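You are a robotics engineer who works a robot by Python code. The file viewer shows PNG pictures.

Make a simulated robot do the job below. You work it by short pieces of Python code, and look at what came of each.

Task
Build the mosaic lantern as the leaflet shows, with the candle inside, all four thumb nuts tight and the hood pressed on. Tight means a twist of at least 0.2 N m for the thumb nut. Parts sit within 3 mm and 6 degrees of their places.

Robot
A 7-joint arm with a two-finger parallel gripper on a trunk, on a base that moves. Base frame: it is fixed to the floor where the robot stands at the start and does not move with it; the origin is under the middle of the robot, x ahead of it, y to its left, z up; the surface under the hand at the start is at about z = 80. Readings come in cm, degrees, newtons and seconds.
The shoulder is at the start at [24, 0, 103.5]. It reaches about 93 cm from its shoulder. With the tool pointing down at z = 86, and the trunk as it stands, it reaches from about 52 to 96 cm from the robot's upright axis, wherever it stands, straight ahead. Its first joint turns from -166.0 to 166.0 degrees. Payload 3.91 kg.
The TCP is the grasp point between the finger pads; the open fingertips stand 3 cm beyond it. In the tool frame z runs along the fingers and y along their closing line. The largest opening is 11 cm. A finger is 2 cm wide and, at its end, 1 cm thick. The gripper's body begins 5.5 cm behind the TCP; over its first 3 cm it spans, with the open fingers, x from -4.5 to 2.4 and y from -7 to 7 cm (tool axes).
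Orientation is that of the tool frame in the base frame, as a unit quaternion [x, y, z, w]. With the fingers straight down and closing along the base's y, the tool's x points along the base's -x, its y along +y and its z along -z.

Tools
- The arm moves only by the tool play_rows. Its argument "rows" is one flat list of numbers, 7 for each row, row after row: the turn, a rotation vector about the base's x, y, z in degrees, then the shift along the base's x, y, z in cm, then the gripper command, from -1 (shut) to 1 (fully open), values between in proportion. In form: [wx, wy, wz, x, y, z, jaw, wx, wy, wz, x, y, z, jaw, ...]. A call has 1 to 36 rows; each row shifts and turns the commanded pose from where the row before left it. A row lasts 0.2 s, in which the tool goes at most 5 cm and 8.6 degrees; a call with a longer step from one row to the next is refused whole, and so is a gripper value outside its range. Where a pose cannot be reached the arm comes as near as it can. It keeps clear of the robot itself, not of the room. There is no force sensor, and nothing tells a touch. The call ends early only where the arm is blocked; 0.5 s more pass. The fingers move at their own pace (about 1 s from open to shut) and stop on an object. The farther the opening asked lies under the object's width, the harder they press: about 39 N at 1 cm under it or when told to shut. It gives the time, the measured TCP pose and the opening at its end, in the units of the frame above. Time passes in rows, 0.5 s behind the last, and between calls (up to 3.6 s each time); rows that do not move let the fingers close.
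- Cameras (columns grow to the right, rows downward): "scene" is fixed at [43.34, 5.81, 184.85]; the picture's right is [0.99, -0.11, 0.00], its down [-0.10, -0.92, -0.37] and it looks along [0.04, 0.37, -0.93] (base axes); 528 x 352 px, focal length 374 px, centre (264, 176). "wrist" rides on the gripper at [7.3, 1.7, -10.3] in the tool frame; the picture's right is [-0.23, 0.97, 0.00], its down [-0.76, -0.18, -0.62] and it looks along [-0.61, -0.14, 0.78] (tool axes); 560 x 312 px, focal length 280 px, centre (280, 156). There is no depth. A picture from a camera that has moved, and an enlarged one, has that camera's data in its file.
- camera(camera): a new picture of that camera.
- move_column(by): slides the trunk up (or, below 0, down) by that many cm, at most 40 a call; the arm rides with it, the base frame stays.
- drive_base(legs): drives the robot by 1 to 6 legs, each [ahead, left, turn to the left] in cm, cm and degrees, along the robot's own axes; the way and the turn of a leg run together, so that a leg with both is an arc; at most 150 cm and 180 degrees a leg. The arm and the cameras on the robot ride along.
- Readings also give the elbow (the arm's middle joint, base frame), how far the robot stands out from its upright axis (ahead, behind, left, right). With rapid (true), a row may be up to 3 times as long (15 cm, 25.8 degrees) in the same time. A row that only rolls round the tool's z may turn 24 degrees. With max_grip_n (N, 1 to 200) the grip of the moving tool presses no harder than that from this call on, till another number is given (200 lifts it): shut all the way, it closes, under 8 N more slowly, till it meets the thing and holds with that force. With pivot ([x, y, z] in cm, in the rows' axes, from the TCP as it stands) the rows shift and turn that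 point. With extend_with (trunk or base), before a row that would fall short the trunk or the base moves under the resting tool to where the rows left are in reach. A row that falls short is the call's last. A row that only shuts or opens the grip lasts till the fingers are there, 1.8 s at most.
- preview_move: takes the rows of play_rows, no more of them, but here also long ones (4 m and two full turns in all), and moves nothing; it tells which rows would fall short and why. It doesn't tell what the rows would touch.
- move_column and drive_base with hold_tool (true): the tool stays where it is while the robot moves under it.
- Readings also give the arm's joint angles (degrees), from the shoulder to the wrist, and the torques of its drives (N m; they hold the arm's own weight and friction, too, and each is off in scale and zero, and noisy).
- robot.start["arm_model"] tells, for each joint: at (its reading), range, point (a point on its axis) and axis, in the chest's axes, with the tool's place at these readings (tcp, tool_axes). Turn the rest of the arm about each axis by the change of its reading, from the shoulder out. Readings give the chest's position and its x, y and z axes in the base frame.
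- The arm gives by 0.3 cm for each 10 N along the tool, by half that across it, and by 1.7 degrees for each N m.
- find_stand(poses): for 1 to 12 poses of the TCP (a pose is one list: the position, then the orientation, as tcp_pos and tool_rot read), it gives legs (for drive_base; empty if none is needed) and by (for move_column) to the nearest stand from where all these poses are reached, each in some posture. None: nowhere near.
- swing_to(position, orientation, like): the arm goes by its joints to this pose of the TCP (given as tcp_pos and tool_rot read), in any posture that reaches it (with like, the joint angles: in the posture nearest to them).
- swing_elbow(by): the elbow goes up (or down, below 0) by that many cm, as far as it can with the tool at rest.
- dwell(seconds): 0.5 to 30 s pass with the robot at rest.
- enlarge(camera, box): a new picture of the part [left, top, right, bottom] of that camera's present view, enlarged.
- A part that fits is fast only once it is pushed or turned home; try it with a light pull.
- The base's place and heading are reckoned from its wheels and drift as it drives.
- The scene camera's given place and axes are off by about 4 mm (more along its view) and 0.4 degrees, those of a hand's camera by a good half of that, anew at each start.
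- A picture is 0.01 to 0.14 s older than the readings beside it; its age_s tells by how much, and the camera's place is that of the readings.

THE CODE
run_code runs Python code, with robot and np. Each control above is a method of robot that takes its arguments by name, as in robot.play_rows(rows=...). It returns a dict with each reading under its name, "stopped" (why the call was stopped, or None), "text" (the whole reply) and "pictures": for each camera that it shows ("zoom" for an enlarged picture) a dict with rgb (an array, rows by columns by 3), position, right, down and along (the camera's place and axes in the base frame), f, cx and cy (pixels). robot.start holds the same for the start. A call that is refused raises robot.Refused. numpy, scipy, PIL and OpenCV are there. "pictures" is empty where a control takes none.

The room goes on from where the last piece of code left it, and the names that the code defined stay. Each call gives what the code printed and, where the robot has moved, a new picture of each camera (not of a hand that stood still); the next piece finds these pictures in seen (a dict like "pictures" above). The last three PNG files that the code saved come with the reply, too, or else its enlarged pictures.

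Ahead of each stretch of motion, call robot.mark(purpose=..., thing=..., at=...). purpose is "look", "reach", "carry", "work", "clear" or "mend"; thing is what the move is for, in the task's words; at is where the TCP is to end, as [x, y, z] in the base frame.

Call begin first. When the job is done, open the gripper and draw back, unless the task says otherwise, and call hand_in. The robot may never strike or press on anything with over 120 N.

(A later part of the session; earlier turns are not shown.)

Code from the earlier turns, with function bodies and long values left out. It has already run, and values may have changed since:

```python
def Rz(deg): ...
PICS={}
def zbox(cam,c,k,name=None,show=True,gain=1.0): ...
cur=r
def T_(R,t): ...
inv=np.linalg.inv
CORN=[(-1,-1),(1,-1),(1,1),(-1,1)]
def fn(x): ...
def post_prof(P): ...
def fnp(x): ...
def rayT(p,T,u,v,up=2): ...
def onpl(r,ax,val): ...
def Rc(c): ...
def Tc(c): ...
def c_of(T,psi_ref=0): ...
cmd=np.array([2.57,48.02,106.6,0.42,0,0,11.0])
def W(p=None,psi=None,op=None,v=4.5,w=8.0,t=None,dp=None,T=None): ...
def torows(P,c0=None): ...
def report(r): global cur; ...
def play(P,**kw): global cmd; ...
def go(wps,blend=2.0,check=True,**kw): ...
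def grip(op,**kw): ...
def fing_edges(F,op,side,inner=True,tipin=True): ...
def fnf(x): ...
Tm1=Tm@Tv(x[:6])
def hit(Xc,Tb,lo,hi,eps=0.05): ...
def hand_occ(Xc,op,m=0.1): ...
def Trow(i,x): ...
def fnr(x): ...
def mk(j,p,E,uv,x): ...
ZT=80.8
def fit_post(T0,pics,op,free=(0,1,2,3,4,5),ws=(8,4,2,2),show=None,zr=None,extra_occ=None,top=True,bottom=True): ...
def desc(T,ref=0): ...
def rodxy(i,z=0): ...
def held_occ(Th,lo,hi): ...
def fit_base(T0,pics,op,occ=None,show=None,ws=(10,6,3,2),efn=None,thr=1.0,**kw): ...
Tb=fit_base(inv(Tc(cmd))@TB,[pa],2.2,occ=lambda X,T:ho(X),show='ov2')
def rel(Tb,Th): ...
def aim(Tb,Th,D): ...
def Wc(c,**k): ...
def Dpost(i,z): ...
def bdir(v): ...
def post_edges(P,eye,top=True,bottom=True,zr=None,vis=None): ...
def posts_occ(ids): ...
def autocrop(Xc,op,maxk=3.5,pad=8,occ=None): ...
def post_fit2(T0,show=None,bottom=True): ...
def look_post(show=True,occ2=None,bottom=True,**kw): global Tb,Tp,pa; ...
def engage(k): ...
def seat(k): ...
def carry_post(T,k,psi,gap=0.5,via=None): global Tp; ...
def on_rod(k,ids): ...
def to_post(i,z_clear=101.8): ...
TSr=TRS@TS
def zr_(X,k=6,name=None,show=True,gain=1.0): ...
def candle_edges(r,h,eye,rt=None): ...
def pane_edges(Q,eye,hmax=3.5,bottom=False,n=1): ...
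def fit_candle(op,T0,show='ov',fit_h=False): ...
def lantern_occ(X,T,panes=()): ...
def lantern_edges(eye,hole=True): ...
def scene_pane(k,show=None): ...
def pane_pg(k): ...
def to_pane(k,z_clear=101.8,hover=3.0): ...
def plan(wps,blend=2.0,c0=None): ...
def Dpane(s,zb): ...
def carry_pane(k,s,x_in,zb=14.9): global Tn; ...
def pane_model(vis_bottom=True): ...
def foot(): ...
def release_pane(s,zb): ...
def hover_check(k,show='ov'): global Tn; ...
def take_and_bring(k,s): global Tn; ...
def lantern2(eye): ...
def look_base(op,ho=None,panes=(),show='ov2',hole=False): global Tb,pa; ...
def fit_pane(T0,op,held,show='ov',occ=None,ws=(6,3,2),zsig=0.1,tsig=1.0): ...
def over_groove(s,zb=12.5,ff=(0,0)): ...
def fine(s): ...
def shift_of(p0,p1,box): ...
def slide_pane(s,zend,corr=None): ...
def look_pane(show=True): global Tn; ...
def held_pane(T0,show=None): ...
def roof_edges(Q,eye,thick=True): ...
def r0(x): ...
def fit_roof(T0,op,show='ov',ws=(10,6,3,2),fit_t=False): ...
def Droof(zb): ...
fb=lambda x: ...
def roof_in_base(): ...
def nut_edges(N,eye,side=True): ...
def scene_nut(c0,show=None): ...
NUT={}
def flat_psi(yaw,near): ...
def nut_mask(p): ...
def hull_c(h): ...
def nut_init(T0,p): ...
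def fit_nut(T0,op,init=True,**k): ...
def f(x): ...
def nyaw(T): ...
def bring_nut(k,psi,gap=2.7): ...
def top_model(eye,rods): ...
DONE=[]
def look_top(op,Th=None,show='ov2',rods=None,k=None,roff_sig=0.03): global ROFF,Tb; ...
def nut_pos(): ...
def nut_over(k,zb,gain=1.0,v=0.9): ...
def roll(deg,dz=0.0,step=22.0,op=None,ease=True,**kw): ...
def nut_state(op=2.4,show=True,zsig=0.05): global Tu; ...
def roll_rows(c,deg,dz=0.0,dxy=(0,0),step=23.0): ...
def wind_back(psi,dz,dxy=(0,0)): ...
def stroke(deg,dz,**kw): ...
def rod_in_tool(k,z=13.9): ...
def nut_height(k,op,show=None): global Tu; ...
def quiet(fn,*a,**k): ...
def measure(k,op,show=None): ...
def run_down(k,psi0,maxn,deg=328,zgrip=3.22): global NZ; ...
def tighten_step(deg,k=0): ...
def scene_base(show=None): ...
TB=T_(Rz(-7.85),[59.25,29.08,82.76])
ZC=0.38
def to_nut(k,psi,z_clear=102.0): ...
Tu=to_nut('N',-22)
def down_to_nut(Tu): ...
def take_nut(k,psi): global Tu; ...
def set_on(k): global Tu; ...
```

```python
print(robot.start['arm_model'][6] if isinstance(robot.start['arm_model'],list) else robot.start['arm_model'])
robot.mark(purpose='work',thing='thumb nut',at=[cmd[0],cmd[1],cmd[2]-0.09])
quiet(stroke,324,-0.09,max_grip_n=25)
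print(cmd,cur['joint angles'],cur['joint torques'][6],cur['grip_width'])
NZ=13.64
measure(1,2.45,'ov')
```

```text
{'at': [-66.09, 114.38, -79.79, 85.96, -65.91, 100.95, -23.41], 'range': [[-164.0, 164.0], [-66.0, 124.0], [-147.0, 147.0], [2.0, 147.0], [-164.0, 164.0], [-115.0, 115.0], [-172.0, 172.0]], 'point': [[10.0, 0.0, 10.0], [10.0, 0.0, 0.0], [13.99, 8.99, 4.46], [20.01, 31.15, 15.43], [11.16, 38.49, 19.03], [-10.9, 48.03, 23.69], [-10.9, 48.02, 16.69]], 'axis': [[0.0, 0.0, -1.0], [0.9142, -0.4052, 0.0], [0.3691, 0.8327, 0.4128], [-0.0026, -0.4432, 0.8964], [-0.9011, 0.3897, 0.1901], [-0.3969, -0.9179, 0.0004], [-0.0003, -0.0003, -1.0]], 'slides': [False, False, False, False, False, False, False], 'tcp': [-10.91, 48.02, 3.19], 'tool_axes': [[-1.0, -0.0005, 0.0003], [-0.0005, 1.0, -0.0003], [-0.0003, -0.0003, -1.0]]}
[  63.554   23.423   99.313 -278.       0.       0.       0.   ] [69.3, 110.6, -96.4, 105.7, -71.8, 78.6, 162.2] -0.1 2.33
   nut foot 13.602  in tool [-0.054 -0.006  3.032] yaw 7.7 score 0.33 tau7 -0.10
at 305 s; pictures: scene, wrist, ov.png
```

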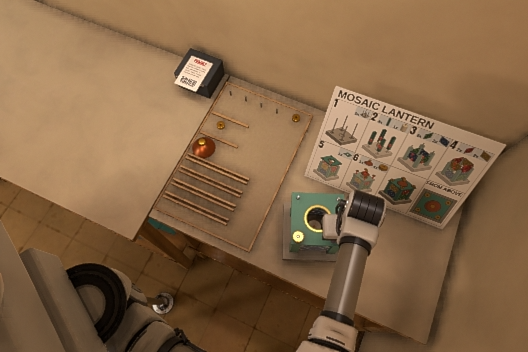

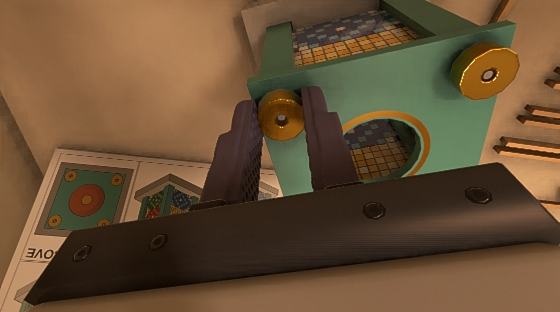

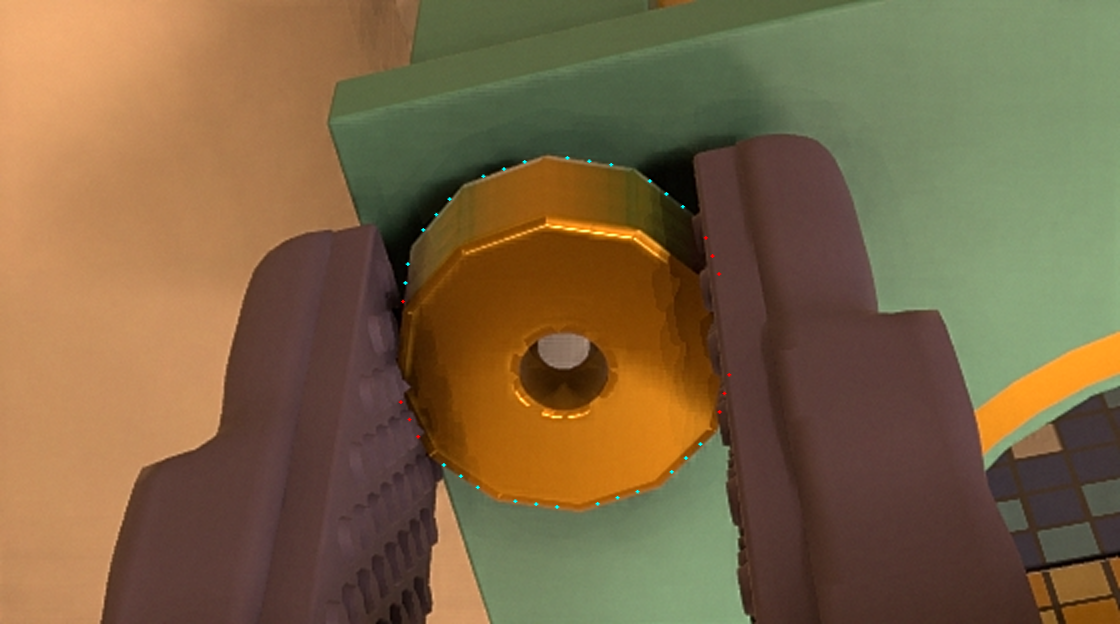

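```python
quiet(wind_back,50,0.0)
print(cmd,cur['joint angles'][6],cur['grip_width'])
NZ=13.6;measure(1,3.5,None)
robot.mark(purpose='work',thing='thumb nut',at=[cmd[0],cmd[1],cmd[2]-0.09])
quiet(stroke,328,-0.09,max_grip_n=25)
print(cmd,cur['joint angles'],cur['joint torques'][6],cur['grip_width'])
NZ=13.52
measure(1,2.45,'ov')
```

```text
[63.554 23.423 99.313 50.     0.     0.     3.5  ] -163.0 3.53
   nut foot 13.607  in tool [-0.014  0.085  2.868] yaw 9.5 score 0.21 tau7 -0.05
[  63.554   23.423   99.223 -278.       0.       0.       0.   ] [69.3, 109.9, -95.9, 105.7, -72.5, 79.3, 162.5] -0.13 2.45
   nut foot 13.522  in tool [0.007 0.002 2.882] yaw 11.2 score 0.27 tau7 -0.13
at 313 s; pictures: scene, wrist, ov.png
```

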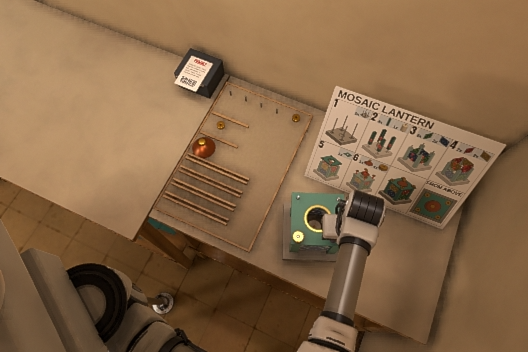

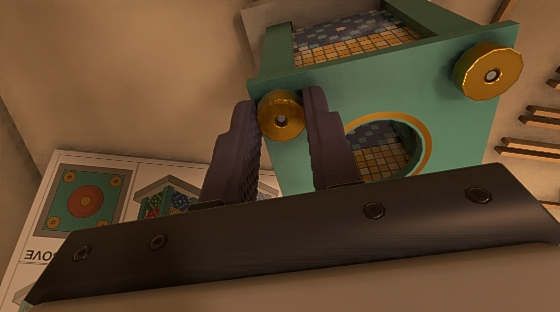

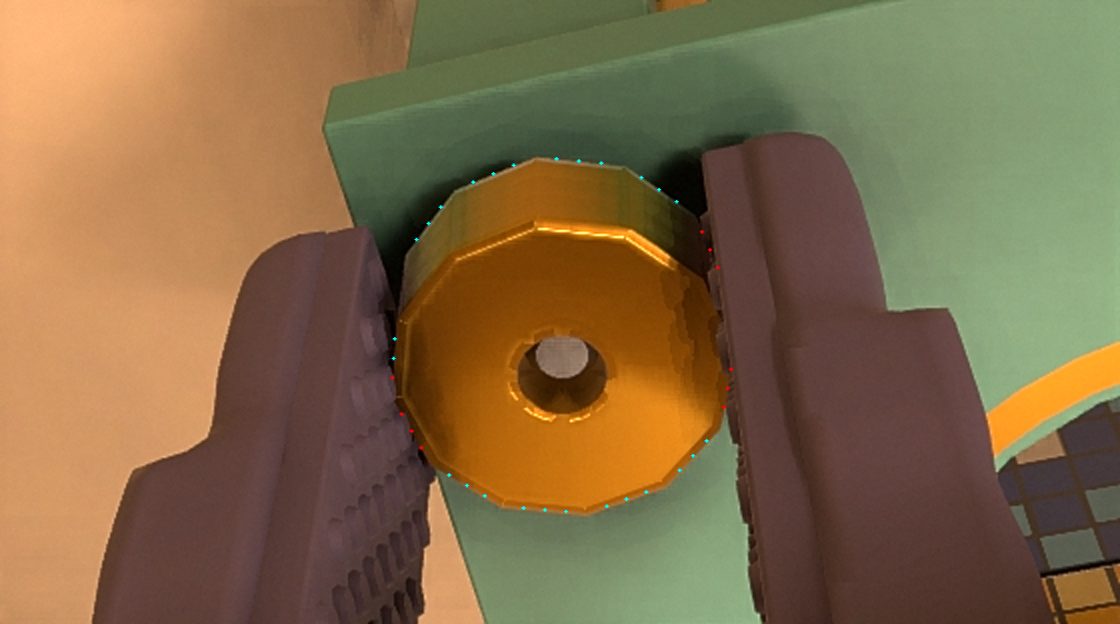

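```python
for i in range(2):
    robot.mark(purpose='work',thing='thumb nut',at=[cmd[0],cmd[1],cmd[2]-0.09])
    quiet(wind_back,50,0.05 if i==0 else 0.0)
    NZ=13.52-0.088*i;measure(1,3.5,None)
    quiet(stroke,328,-0.09,max_grip_n=25)
    print(cmd,cur['joint angles'][6],cur['joint torques'][6],cur['grip_width'])
    NZ-=0.088
    z=measure(1,2.45,'ov')
    if z<13.40: break
```

```text
nut foot 13.519  in tool [-0.034  0.036  2.934] yaw 12.5 score 0.18 tau7 -0.11
[  63.554   23.423   99.183 -278.       0.       0.       0.   ] 162.3 -0.1 2.47
   nut foot 13.398  in tool [-0.04  -0.012  2.964] yaw 11.9 score 0.39 tau7 -0.10
at 322 s; pictures: scene, wrist, ov.png
```

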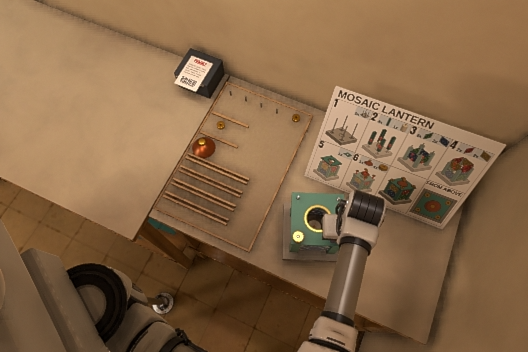

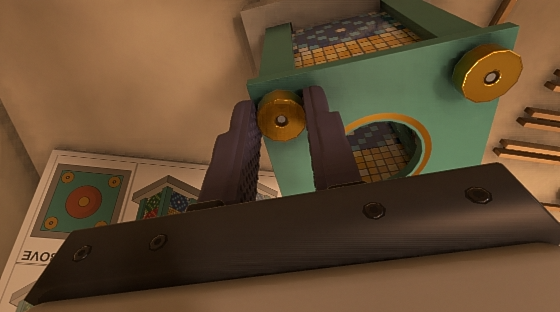

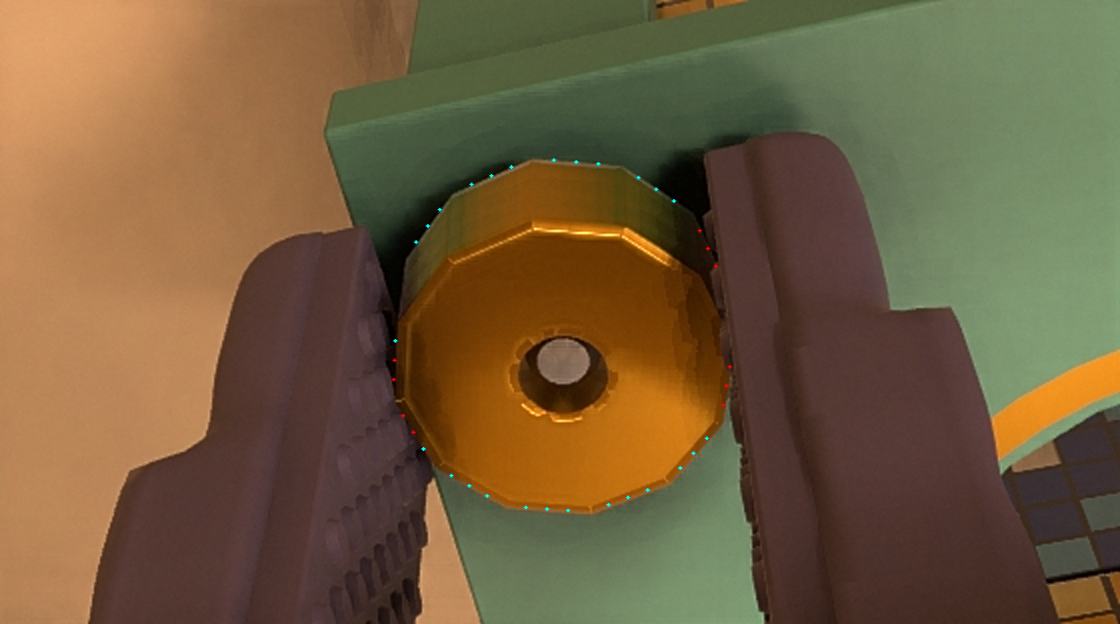

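```python
robot.mark(purpose='work',thing='thumb nut',at=[cmd[0],cmd[1],cmd[2]-0.09])
quiet(wind_back,50,0.0)
NZ=13.43;measure(1,3.5,'ovb')
quiet(stroke,328,-0.09,max_grip_n=25)
print(cmd,cur['joint angles'][6],cur['joint torques'][6],cur['grip_width'])
NZ-=0.088
z=measure(1,2.45,'ov')
```

```text
nut foot 13.448  in tool [-0.04   0.046  2.985] yaw 14.3 score 0.18 tau7 -0.09
[  63.554   23.423   99.093 -278.       0.       0.       0.   ] 162.8 -0.05 2.35
   nut foot 13.328  in tool [ 0.024 -0.     3.004] yaw 10.4 score 0.29 tau7 -0.05
at 330 s; pictures: scene, wrist, ovb.png, ov.png
```

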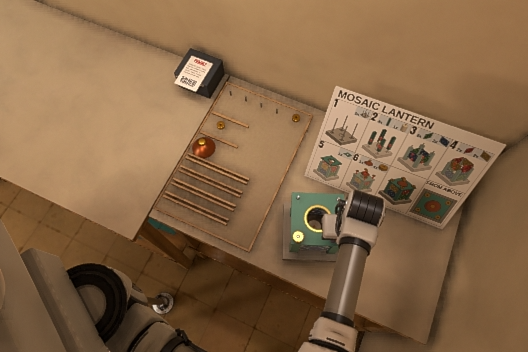

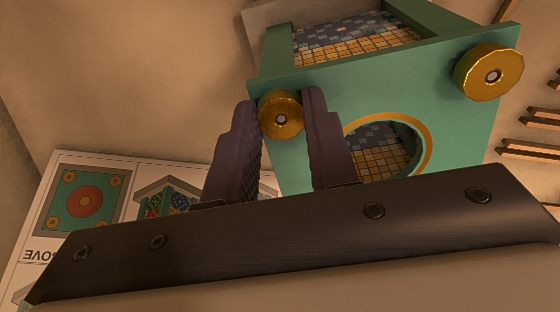

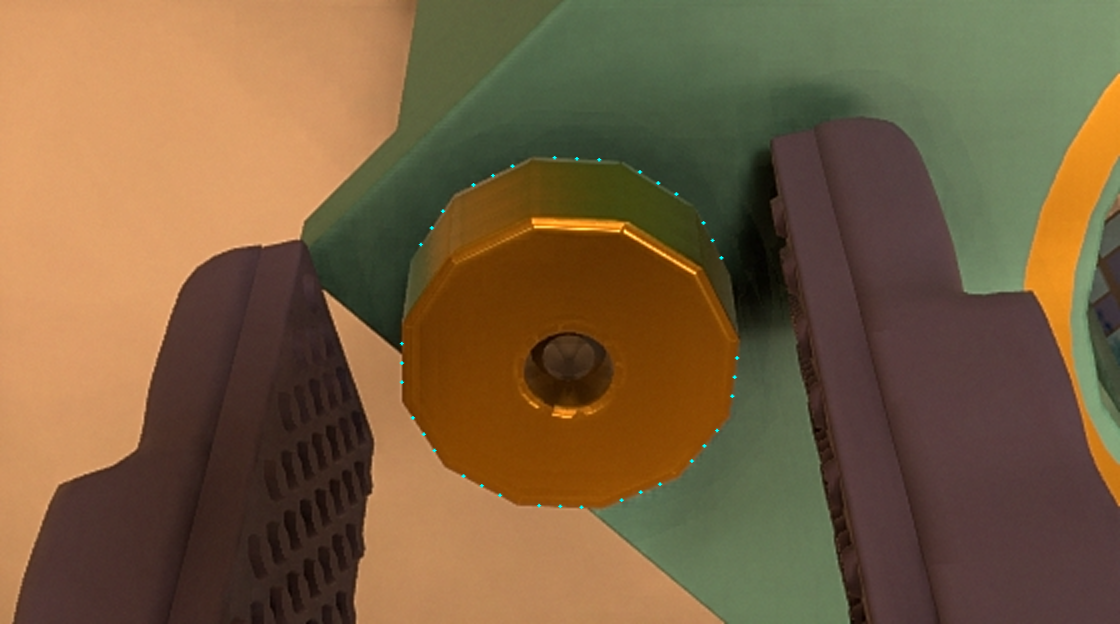

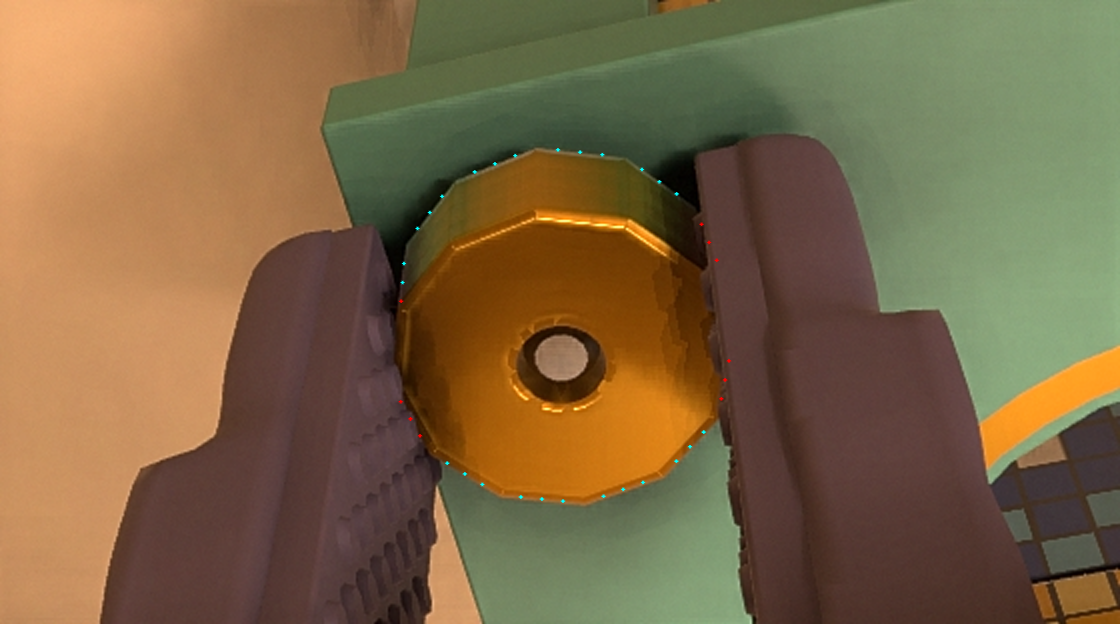

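```python
robot.mark(purpose='work',thing='thumb nut',at=[cmd[0],cmd[1],cmd[2]-0.08])
quiet(wind_back,50,0.0)
NZ=13.35;measure(1,3.5,'ovb')
quiet(stroke,130,-0.035,max_grip_n=35)
print(cmd,cur['joint angles'][6],cur['joint torques'][6],cur['grip_width'])
t7=cur['joint torques'][6]
while t7<0.1 and cmd[3]-23>=-280:
    t7=tighten_step(23)
NZ=13.3;z=measure(1,2.45,'ov')
```

```text
nut foot 13.331  in tool [-0.046  0.018  2.927] yaw 12.1 score 0.27 tau7 -0.08
[ 63.554  23.423  99.058 -80.      0.      0.      0.   ] -33.5 0.02 2.33
psi -103 q7 -10.7 tau7 0.14 grip 2.33
   nut foot 13.350  in tool [0.069 0.034 2.946] yaw -6.6 score 0.77 tau7 0.14
at 338 s; pictures: scene, wrist, ovb.png, ov.png
```

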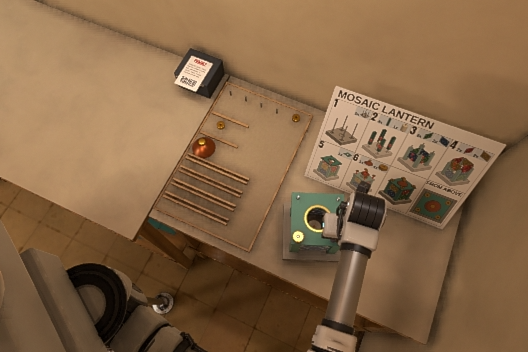

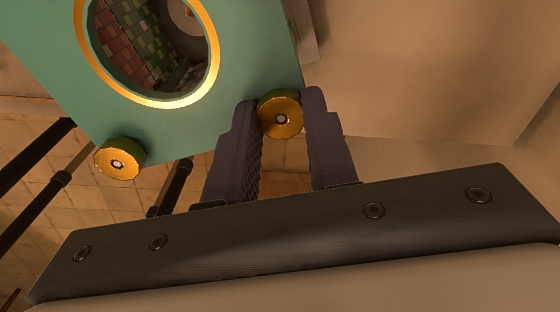

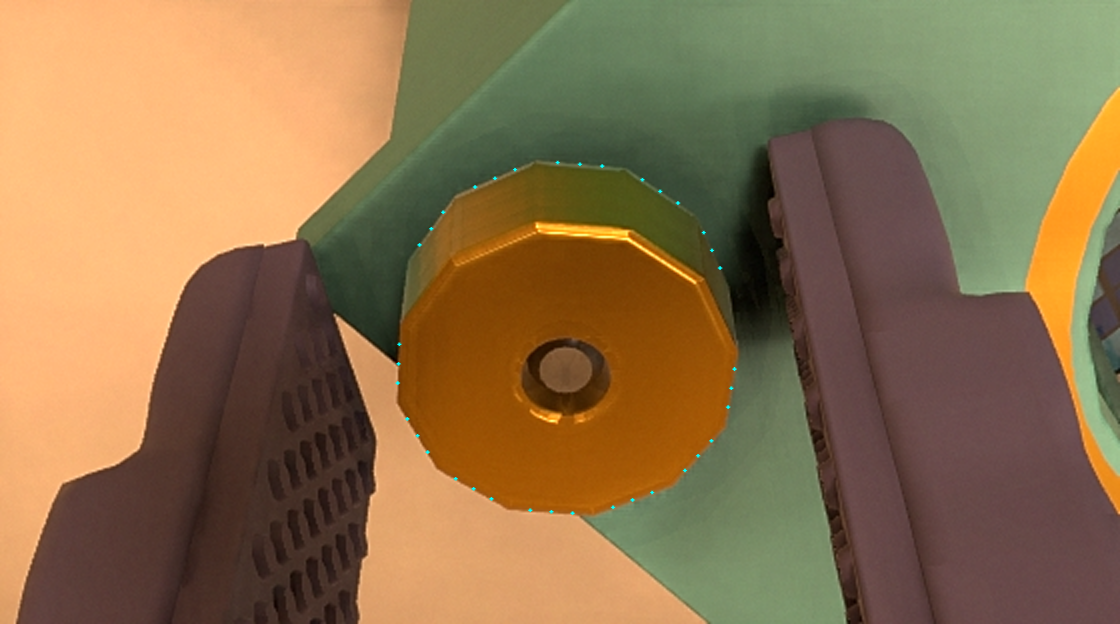

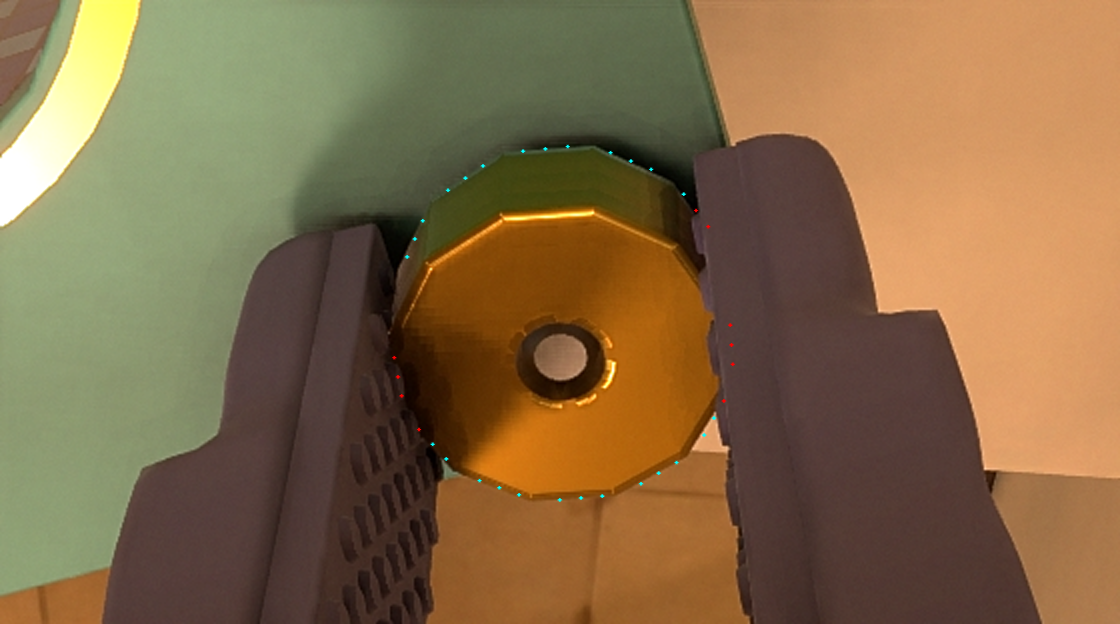

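```python
for i in range(3):
    t7=tighten_step(15)
    if t7>=0.29: break
print([round(quiet(robot.camera,camera='wrist')['joint torques'][6],2) for _ in range(3)])
NZ=13.3;z=measure(1,2.45,'ov')
```

```text
psi -118 q7 3.9 tau7 0.38 grip 2.33
Traceback (most recent call last):
  File "code105", line 4, in <module>
    print([round(quiet(robot.camera,camera='wrist')['joint torques'][6],2) for _ in range(3)])
                 ~~~~~~~~~~~~~~~~~~~~~~~~~~~~~~~~~~^^^^^^^^^^^^^^^^^
KeyError: 'joint torques'
at 339 s; pictures: scene, wrist
```

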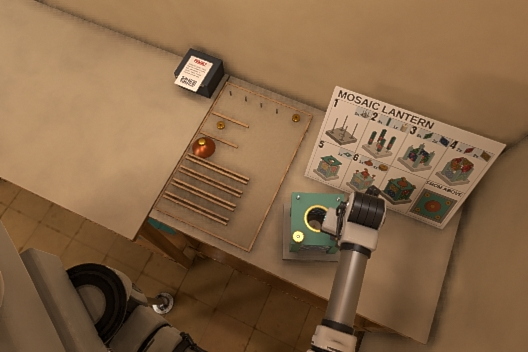

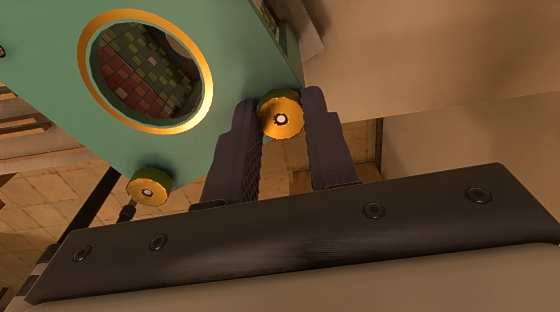

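```python
NZ=13.3;z=measure(1,2.45,None)
print('base',rel(np.eye(4),Tc(cmd)@Tb))
robot.mark(purpose='clear',thing='thumb nut',at=[cmd[0],cmd[1],102.8])
quiet(grip,3.8)
DONE.append(1)
print(cur['joint torques'][6],NUT)
Tu=to_nut('F',-30)
print(cmd,cur['joint angles'],Tu[:3,3])
```

```text
nut foot 13.247  in tool [ 0.027 -0.002  3.074] yaw -10.6 score 0.75 tau7 0.38
base [59.355 29.034 82.697 -8.509  0.023  0.425]
0.02 {'R': array([56.749, 57.028, -7.391]), 'F': array([59.575, 65.809,  8.924]), 'L': array([35.715, 65.474, 27.651]), 'N': array([37.724, 31.403, 51.743])}
t 343.2 stopped None cmd [ 59.575  65.809  85.7   -30.      0.      0.      3.8  ] grip 3.84 
  read-cmd [-0.195 -0.019  0.02  -0.018 -0.111  0.03 ]  
  q [-0.4, 85.5, -95.3, 41.2, -88.9, 83.2, -77.8] tau [1.67, 25.6, 7.12, 0.22, -0.09, -0.14, 0.0] elbow [45.02, 33.03, 110.38] trunk [-65.0, 3.2]
nut [-0.161  0.079  4.537] yaw 9.4 score 0.40 n 50 sd [0.004 0.006 0.012 0.63 ]
[ 59.575  65.809  85.7   -30.      0.      0.      3.8  ] [-0.4, 85.5, -95.3, 41.2, -88.9, 83.2, -77.8] [-0.161  0.079  4.537]
at 343 s; pictures: scene, wrist, ov.png
```

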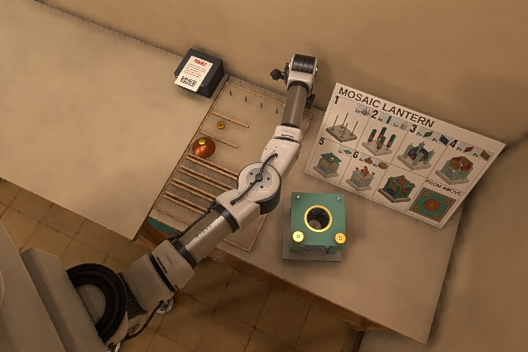

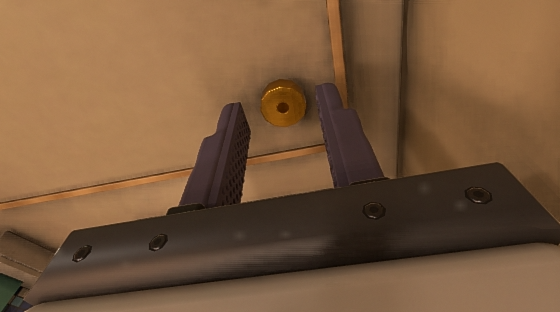

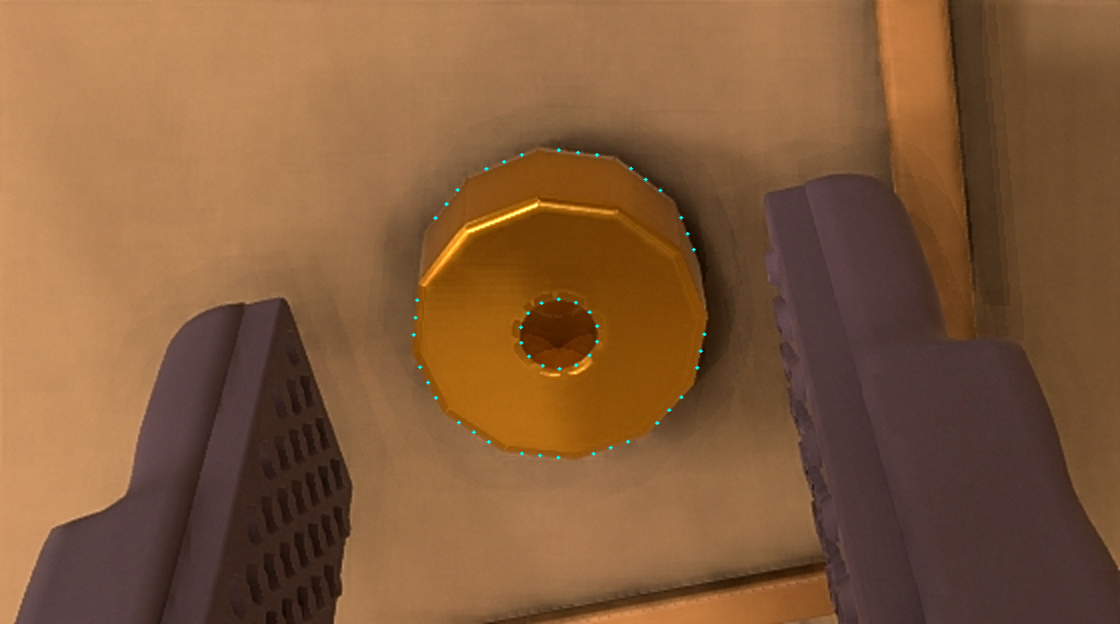

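```python
p=zbox('wrist',(310,80),3.0,'chk',True,1.5)
```

```text
at 343 s; pictures: chk.png
```

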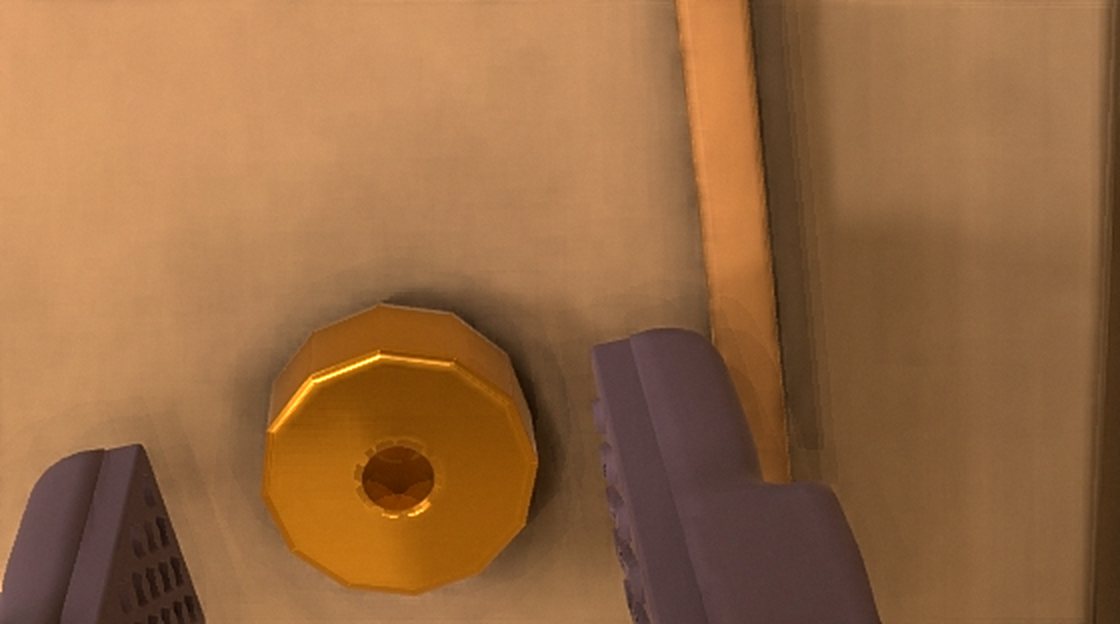

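```python
for h in (0,0.5,1.0):
    for uv in [(678,5),(692,120),(712,330),(752,5),(790,470)]:
        print(h,uv,onpl(rayT(p,Tm1,*uv),2,Tu[2,3]+ZC-h))
for uv in [(592,347),(632,337),(670,328),(712,345)]:
    print('finger',uv,onpl(rayT(p,Tm1,*uv),0,1.0),onpl(rayT(p,Tm1,*uv),2,3.0))
```

```text
0 (678, 5) [3.002 3.238 4.917]
0 (692, 120) [2.016 3.246 4.917]
0 (712, 330) [-0.003  3.212  4.917]
0 (752, 5) [2.859 3.853 4.917]
0 (790, 470) [-1.694  3.826  4.917]
0.5 (678, 5) [3.143 3.184 4.417]
0.5 (692, 120) [2.189 3.192 4.417]
0.5 (712, 330) [0.236 3.159 4.417]
0.5 (752, 5) [3.005 3.779 4.417]
0.5 (790, 470) [-1.399  3.754  4.417]
1.0 (678, 5) [3.284 3.131 3.917]
1.0 (692, 120) [2.362 3.139 3.917]
1.0 (712, 330) [0.476 3.106 3.917]
1.0 (752, 5) [3.151 3.705 3.917]
1.0 (790, 470) [-1.104  3.681  3.917]
finger (592, 347) [1.    2.004 2.982] [0.992 2.004 3.   ]
finger (632, 337) [1.    2.347 3.01 ] [1.005 2.346 3.   ]
finger (670, 328) [1.    2.67  3.026] [1.012 2.668 3.   ]
finger (712, 345) [1.    2.949 2.551] [0.78  2.996 3.   ]
at 343 s; pictures: none, as the robot has not moved
```

```python
def down_to_nut(Tu,op=3.8):
    Tw_=Tc(cmd)@Tu;z=cmd[2]-(Tu[2,3]-2.95)
    go([W([Tw_[0,3],Tw_[1,3],z+1.0],op=op,v=0.4 if op<3.8 else 1.0),W([Tw_[0,3],Tw_[1,3],z],v=0.6)],blend=1.0)
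    return fit_nut(inv(Tc(cmd))@Tw_,op,zsig=0.02,yaws=(0,),show=None)
def take_nut(k,psi,op=3.8):
    global Tu
    assert np.hypot(*Tu[:2,3])<0.45
    Tu=down_to_nut(Tu,op);assert np.hypot(*Tu[:2,3])<0.25
    grip(0,max_grip_n=25)
    bring_nut(k,psi,gap=1.8)
    Tu=fit_nut(Tu,2.45,init=False,zsig=0.01,yaws=(0,10,-10),show='ov')
    look_top(2.45,Tu,k=k,show='ov2');print('nut in base',nut_pos())
take_nut(2,51,3.3)
```

```text
t 344.6 stopped None cmd [ 59.753  65.797  84.113 -30.      0.      0.      3.3  ] grip 3.32 
  read-cmd [-0.133 -0.007  0.037 -0.018 -0.111  0.03 ]  
  q [-1.2, 84.2, -95.7, 39.2, -89.2, 82.1, -78.9] tau [1.14, 24.83, 6.77, -0.19, -0.13, -0.14, -0.15] elbow [45.09, 33.25, 109.62] trunk [-65.0, 3.2]
nut [ 0.069 -0.046  2.934] yaw 9.7 score 0.48 n 50 sd [0.004 0.005 0.012 0.619]
t 345.6 stopped None cmd [ 59.753  65.797  84.113 -30.      0.      0.      0.   ] grip 2.34 
  read-cmd [-0.133 -0.017  0.007 -0.018 -0.111  0.03 ]  
  q [-1.2, 84.2, -95.7, 39.2, -89.2, 82.1, -78.9] tau [1.16, 25.64, 6.93, 0.09, -0.1, 0.0, -0.02] elbow [45.09, 33.25, 109.62] trunk [-65.0, 3.2]
t 348.9 stopped None cmd [ 64.886  33.35  101.734  51.      0.      0.      0.   ] grip 2.33 
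  read-cmd [-0.136 -0.01  -0.054 -0.177 -0.109 -0.305]  
  q [54.0, 96.2, -83.0, 94.9, -83.5, 96.4, -158.8] tau [-0.13, 18.42, 10.75, -0.88, -0.12, -0.09, -0.06] elbow [50.37, 0.6, 118.09] trunk [-65.0, 3.2]
nut [ 0.02  -0.005  2.941] yaw 8.1 score 0.38 n 41 sd [0.004 0.005 0.009 0.663]
n [48, 21] med|r| [0.1, 0.04]
x [ 0.088  0.005  0.077  0.011 -0.002 -0.002 -0.034 -0.04  -0.194] base from cmd [59.252 29.141 82.907 -7.814  0.275 -0.077]
nut in base [ 4.925  4.927 15.907]
at 349 s; pictures: scene, wrist, ov.png, ov2.png, ov2b.png
```

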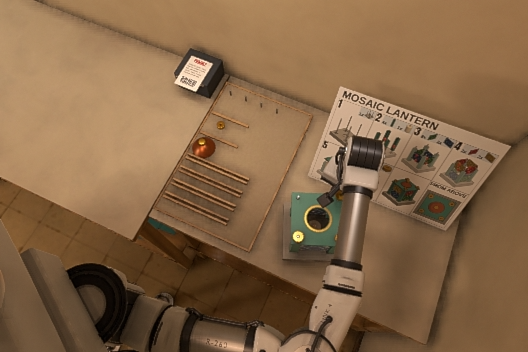

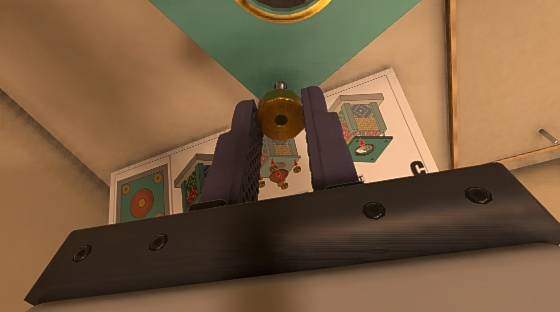

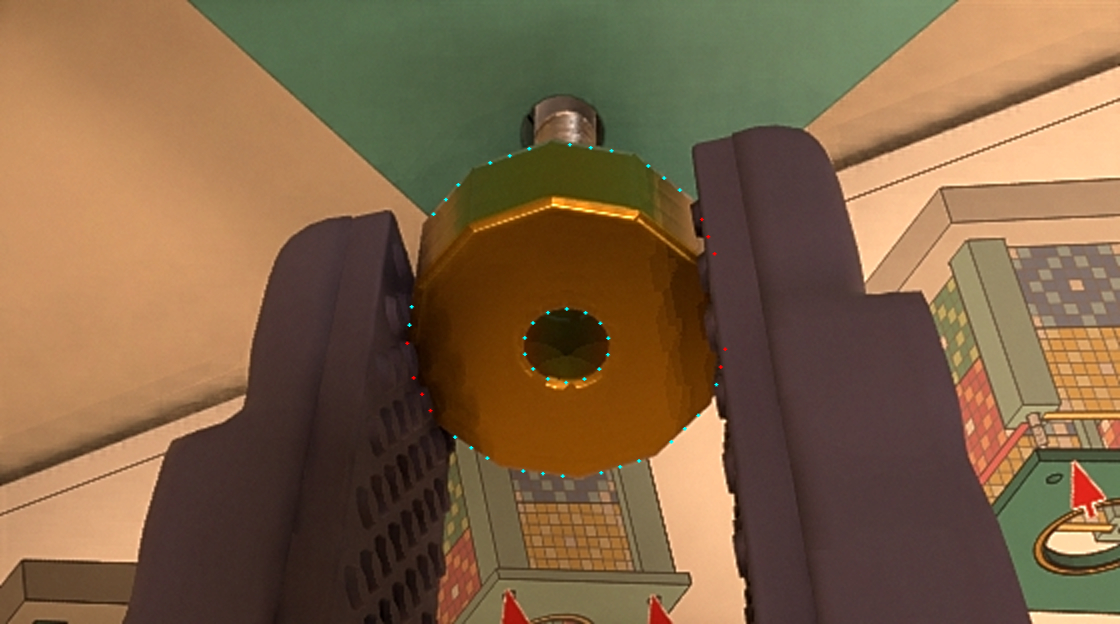

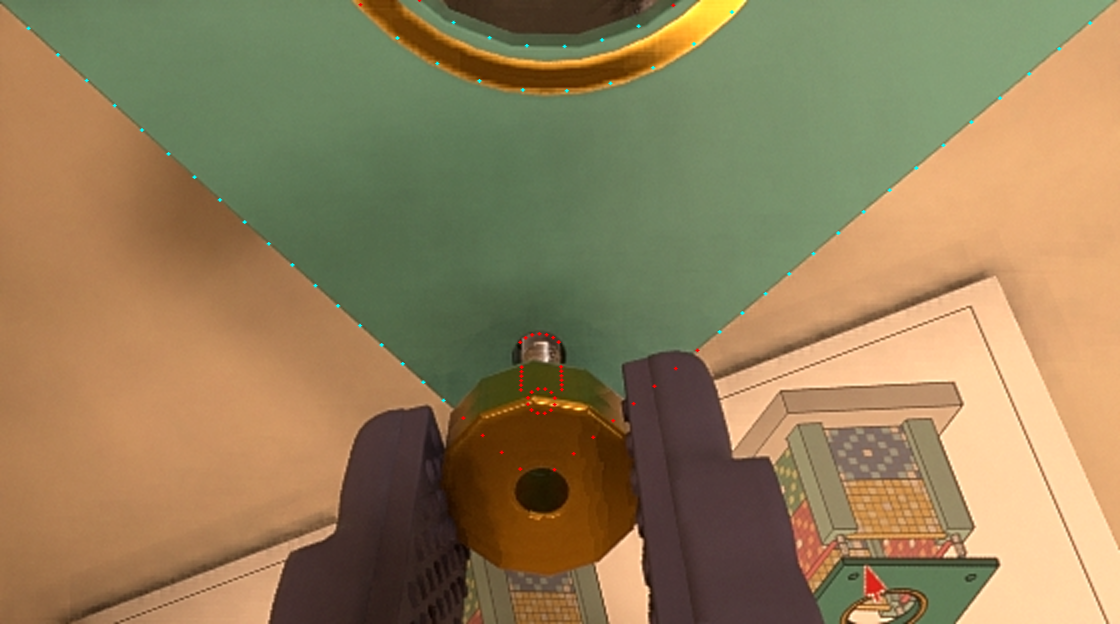

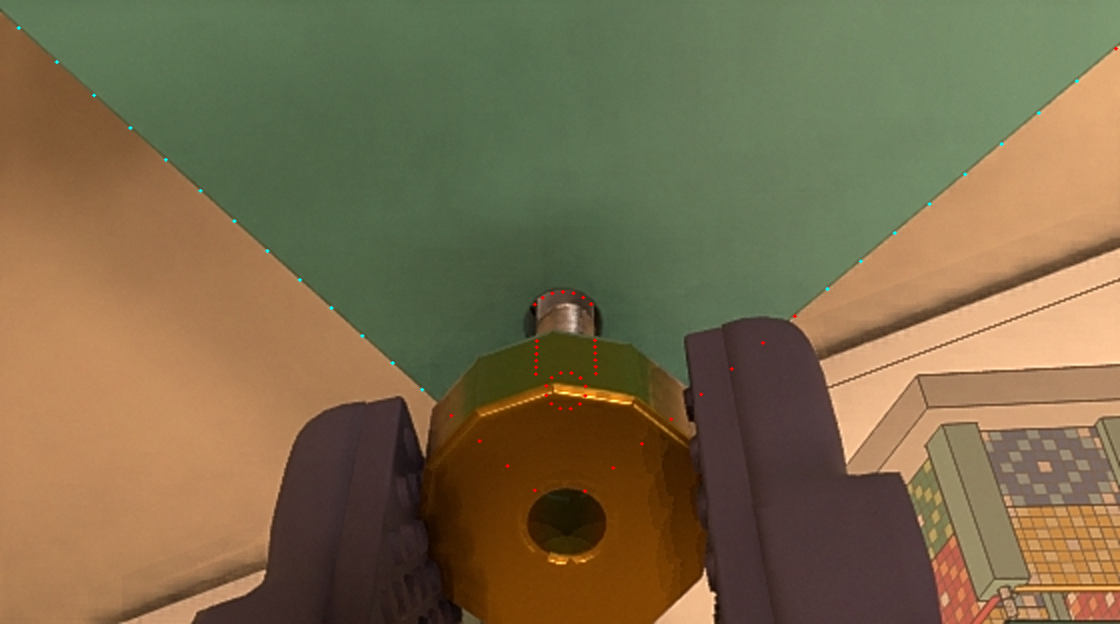

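```python
ok=set_on(2);print(ok,cmd)
```

```text
t 350.0 stopped None cmd [ 64.971  33.412 100.747  51.      0.      0.      0.   ] grip 2.33 
  read-cmd [-0.061  0.028 -0.077 -0.177 -0.109 -0.305]  
  q [53.8, 95.5, -83.9, 94.8, -84.3, 95.6, -158.8] tau [0.39, 18.4, 10.99, -0.43, -0.12, -0.11, -0.05] elbow [50.18, 0.4, 117.23] trunk [-65.0, 3.2]
nut in base [ 5.049  5.094 14.939]
t 351.0 stopped None cmd [64.909 33.326 99.908 51.     0.     0.     0.   ] grip 2.33 
  read-cmd [-0.059  0.004  0.062 -0.177 -0.109 -0.305]  
  q [54.0, 94.9, -84.4, 95.3, -84.9, 95.0, -158.7] tau [0.9, 18.46, 10.75, -0.16, -0.11, -0.11, -0.1] elbow [50.17, 0.34, 116.64] trunk [-65.0, 3.2]
nut [ 0.01  -0.007  2.952] yaw 5.5 score 0.48 n 40 sd [0.004 0.005 0.009 0.79 ]
nut in base [ 5.008  4.998 14.128] moved in grip [-0.01  -0.002  0.011]
t 351.7 stopped None cmd [64.906 33.327 99.42  51.     0.     0.     0.   ] grip 2.34 
  read-cmd [ 0.004  0.053  0.01  -0.329 -0.06  -0.409]  
  q [54.1, 94.6, -84.8, 95.5, -85.3, 94.6, -158.5] tau [0.71, 18.67, 10.45, 0.76, 0.23, 0.37, -0.04] elbow [50.8, 0.36, 116.63] trunk [-65.0, 3.2]
nut [-0.016 -0.013  2.997] yaw 7.8 score 0.35 n 41 sd [0.005 0.006 0.013 0.786]
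nut in base [ 5.048  5.045 13.602]
True [64.906 33.327 99.42  51.     0.     0.     0.   ]
at 352 s; pictures: scene, wrist, chk.png
```

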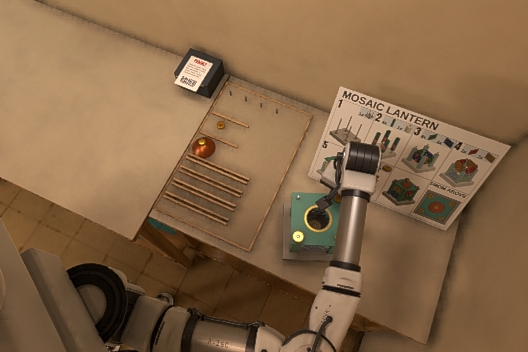

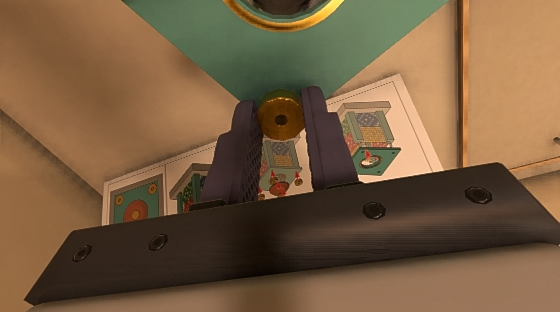

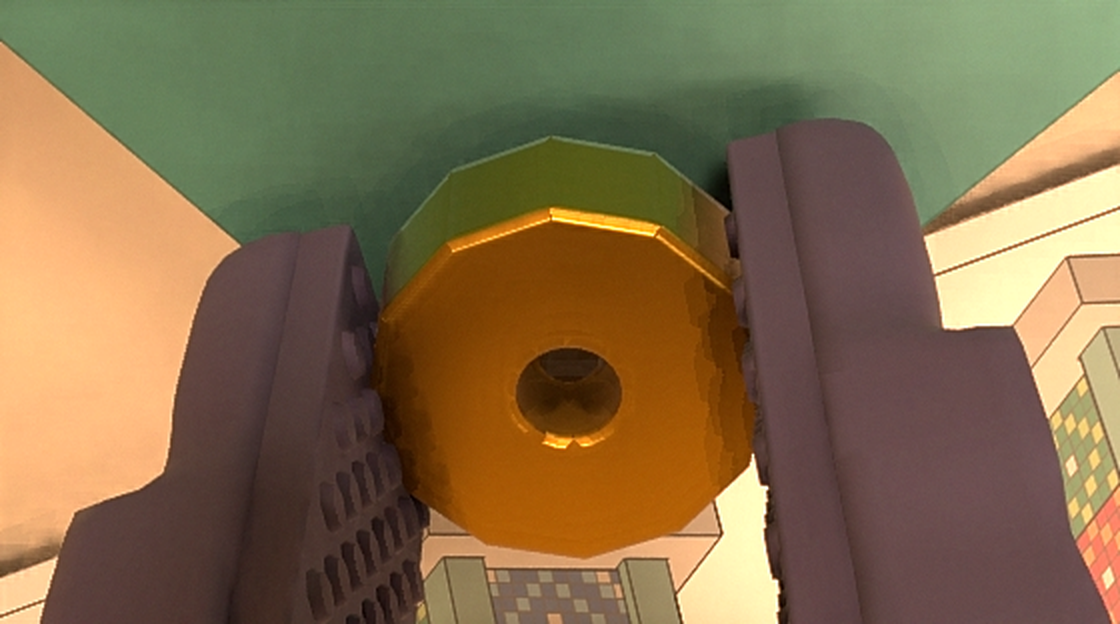

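```python
def tipdepth(name='chk'):
    return zbox('wrist',(281,118),6,name,True,1.8)
robot.mark(purpose='work',thing='thumb nut',at=[cmd[0],cmd[1],cmd[2]-0.09])
quiet(stroke,324,-0.09,max_grip_n=25)
print(cmd,cur['joint angles'],cur['joint torques'],cur['grip_width'])
NZ=13.6
measure(2,2.45,'ov')
```

```text
[  64.906   33.327   99.33  -273.       0.       0.       0.   ] [53.6, 109.4, -98.8, 95.4, -71.5, 79.8, 162.1] [0.04, 17.86, 9.93, -1.91, 0.08, 0.16, -0.08] 2.33
   nut foot 13.595  in tool [ 0.04  -0.004  2.931] yaw 7.2 score 0.44 tau7 -0.08
at 355 s; pictures: scene, wrist, ov.png
```

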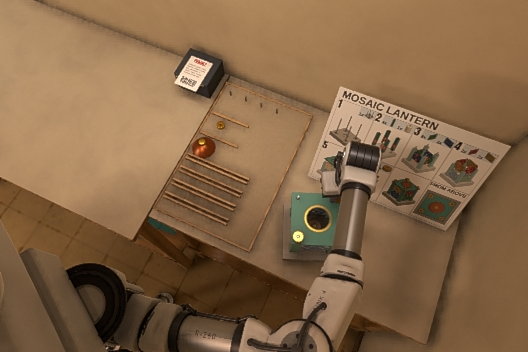

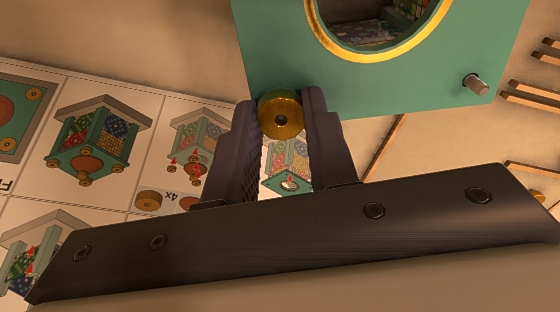

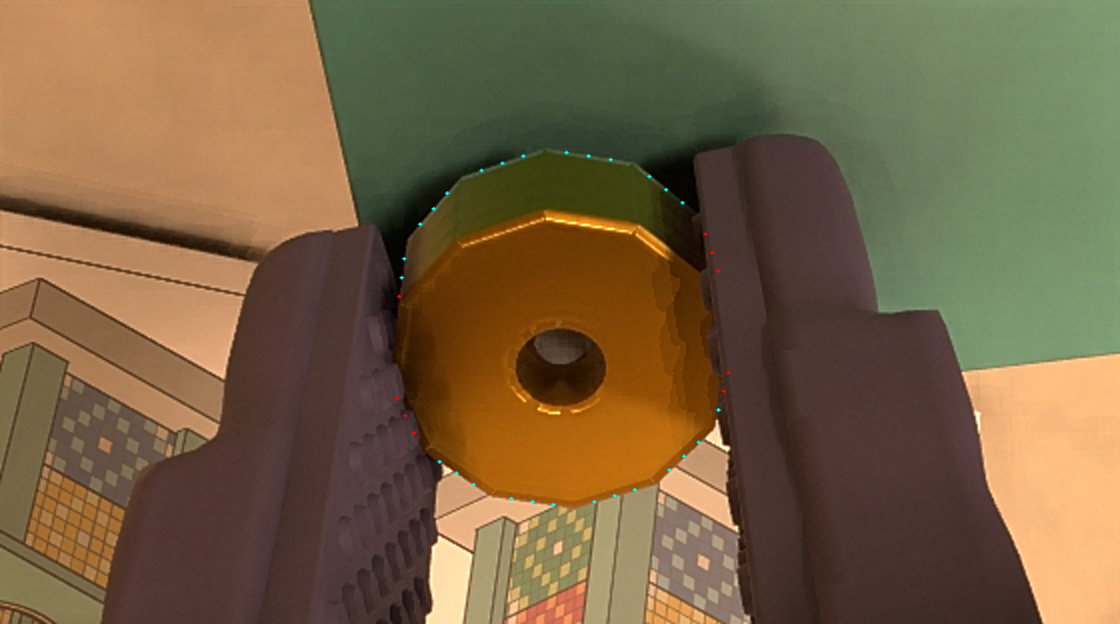

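```python
def strokes(k,psi0,z0,n):
    global NZ
    NZ=z0
    for i in range(n):
        robot.mark(purpose='work',thing='thumb nut',at=[cmd[0],cmd[1],cmd[2]-0.09])
        quiet(wind_back,psi0,0.0)
        z1=measure(k,3.5,None)
        if z1<13.36: print('near the seat');break
        quiet(stroke,328,-0.09,max_grip_n=25)
        NZ-=0.088
        print(cmd[2],cur['joint angles'][6],cur['joint torques'][6],cur['grip_width'])
        z=measure(k,2.45,'ov')
        if cur['joint torques'][6]>0.05: print('torque');break
strokes(2,55,13.6,3)
```

```text
nut foot 13.593  in tool [-0.022 -0.047  2.859] yaw 8.8 score 0.40 tau7 -0.10
99.23992936576562 162.3 -0.03 2.46
   nut foot 13.521  in tool [-0.011  0.     2.876] yaw 10.4 score 0.15 tau7 -0.03
   nut foot 13.502  in tool [ 0.001 -0.031  2.89 ] yaw 10.9 score 0.48 tau7 -0.03
99.14992936576562 162.8 -0.02 2.5
   nut foot 13.419  in tool [-0.013 -0.001  2.905] yaw 12.1 score 0.25 tau7 -0.02
   nut foot 13.411  in tool [-0.02  -0.019  2.872] yaw 13.7 score 0.28 tau7 -0.09
99.05992936576561 162.9 -0.05 2.36
   nut foot 13.343  in tool [ 0.066 -0.001  2.876] yaw 10.1 score 0.27 tau7 -0.05
at 382 s; pictures: scene, wrist, ov.png
```

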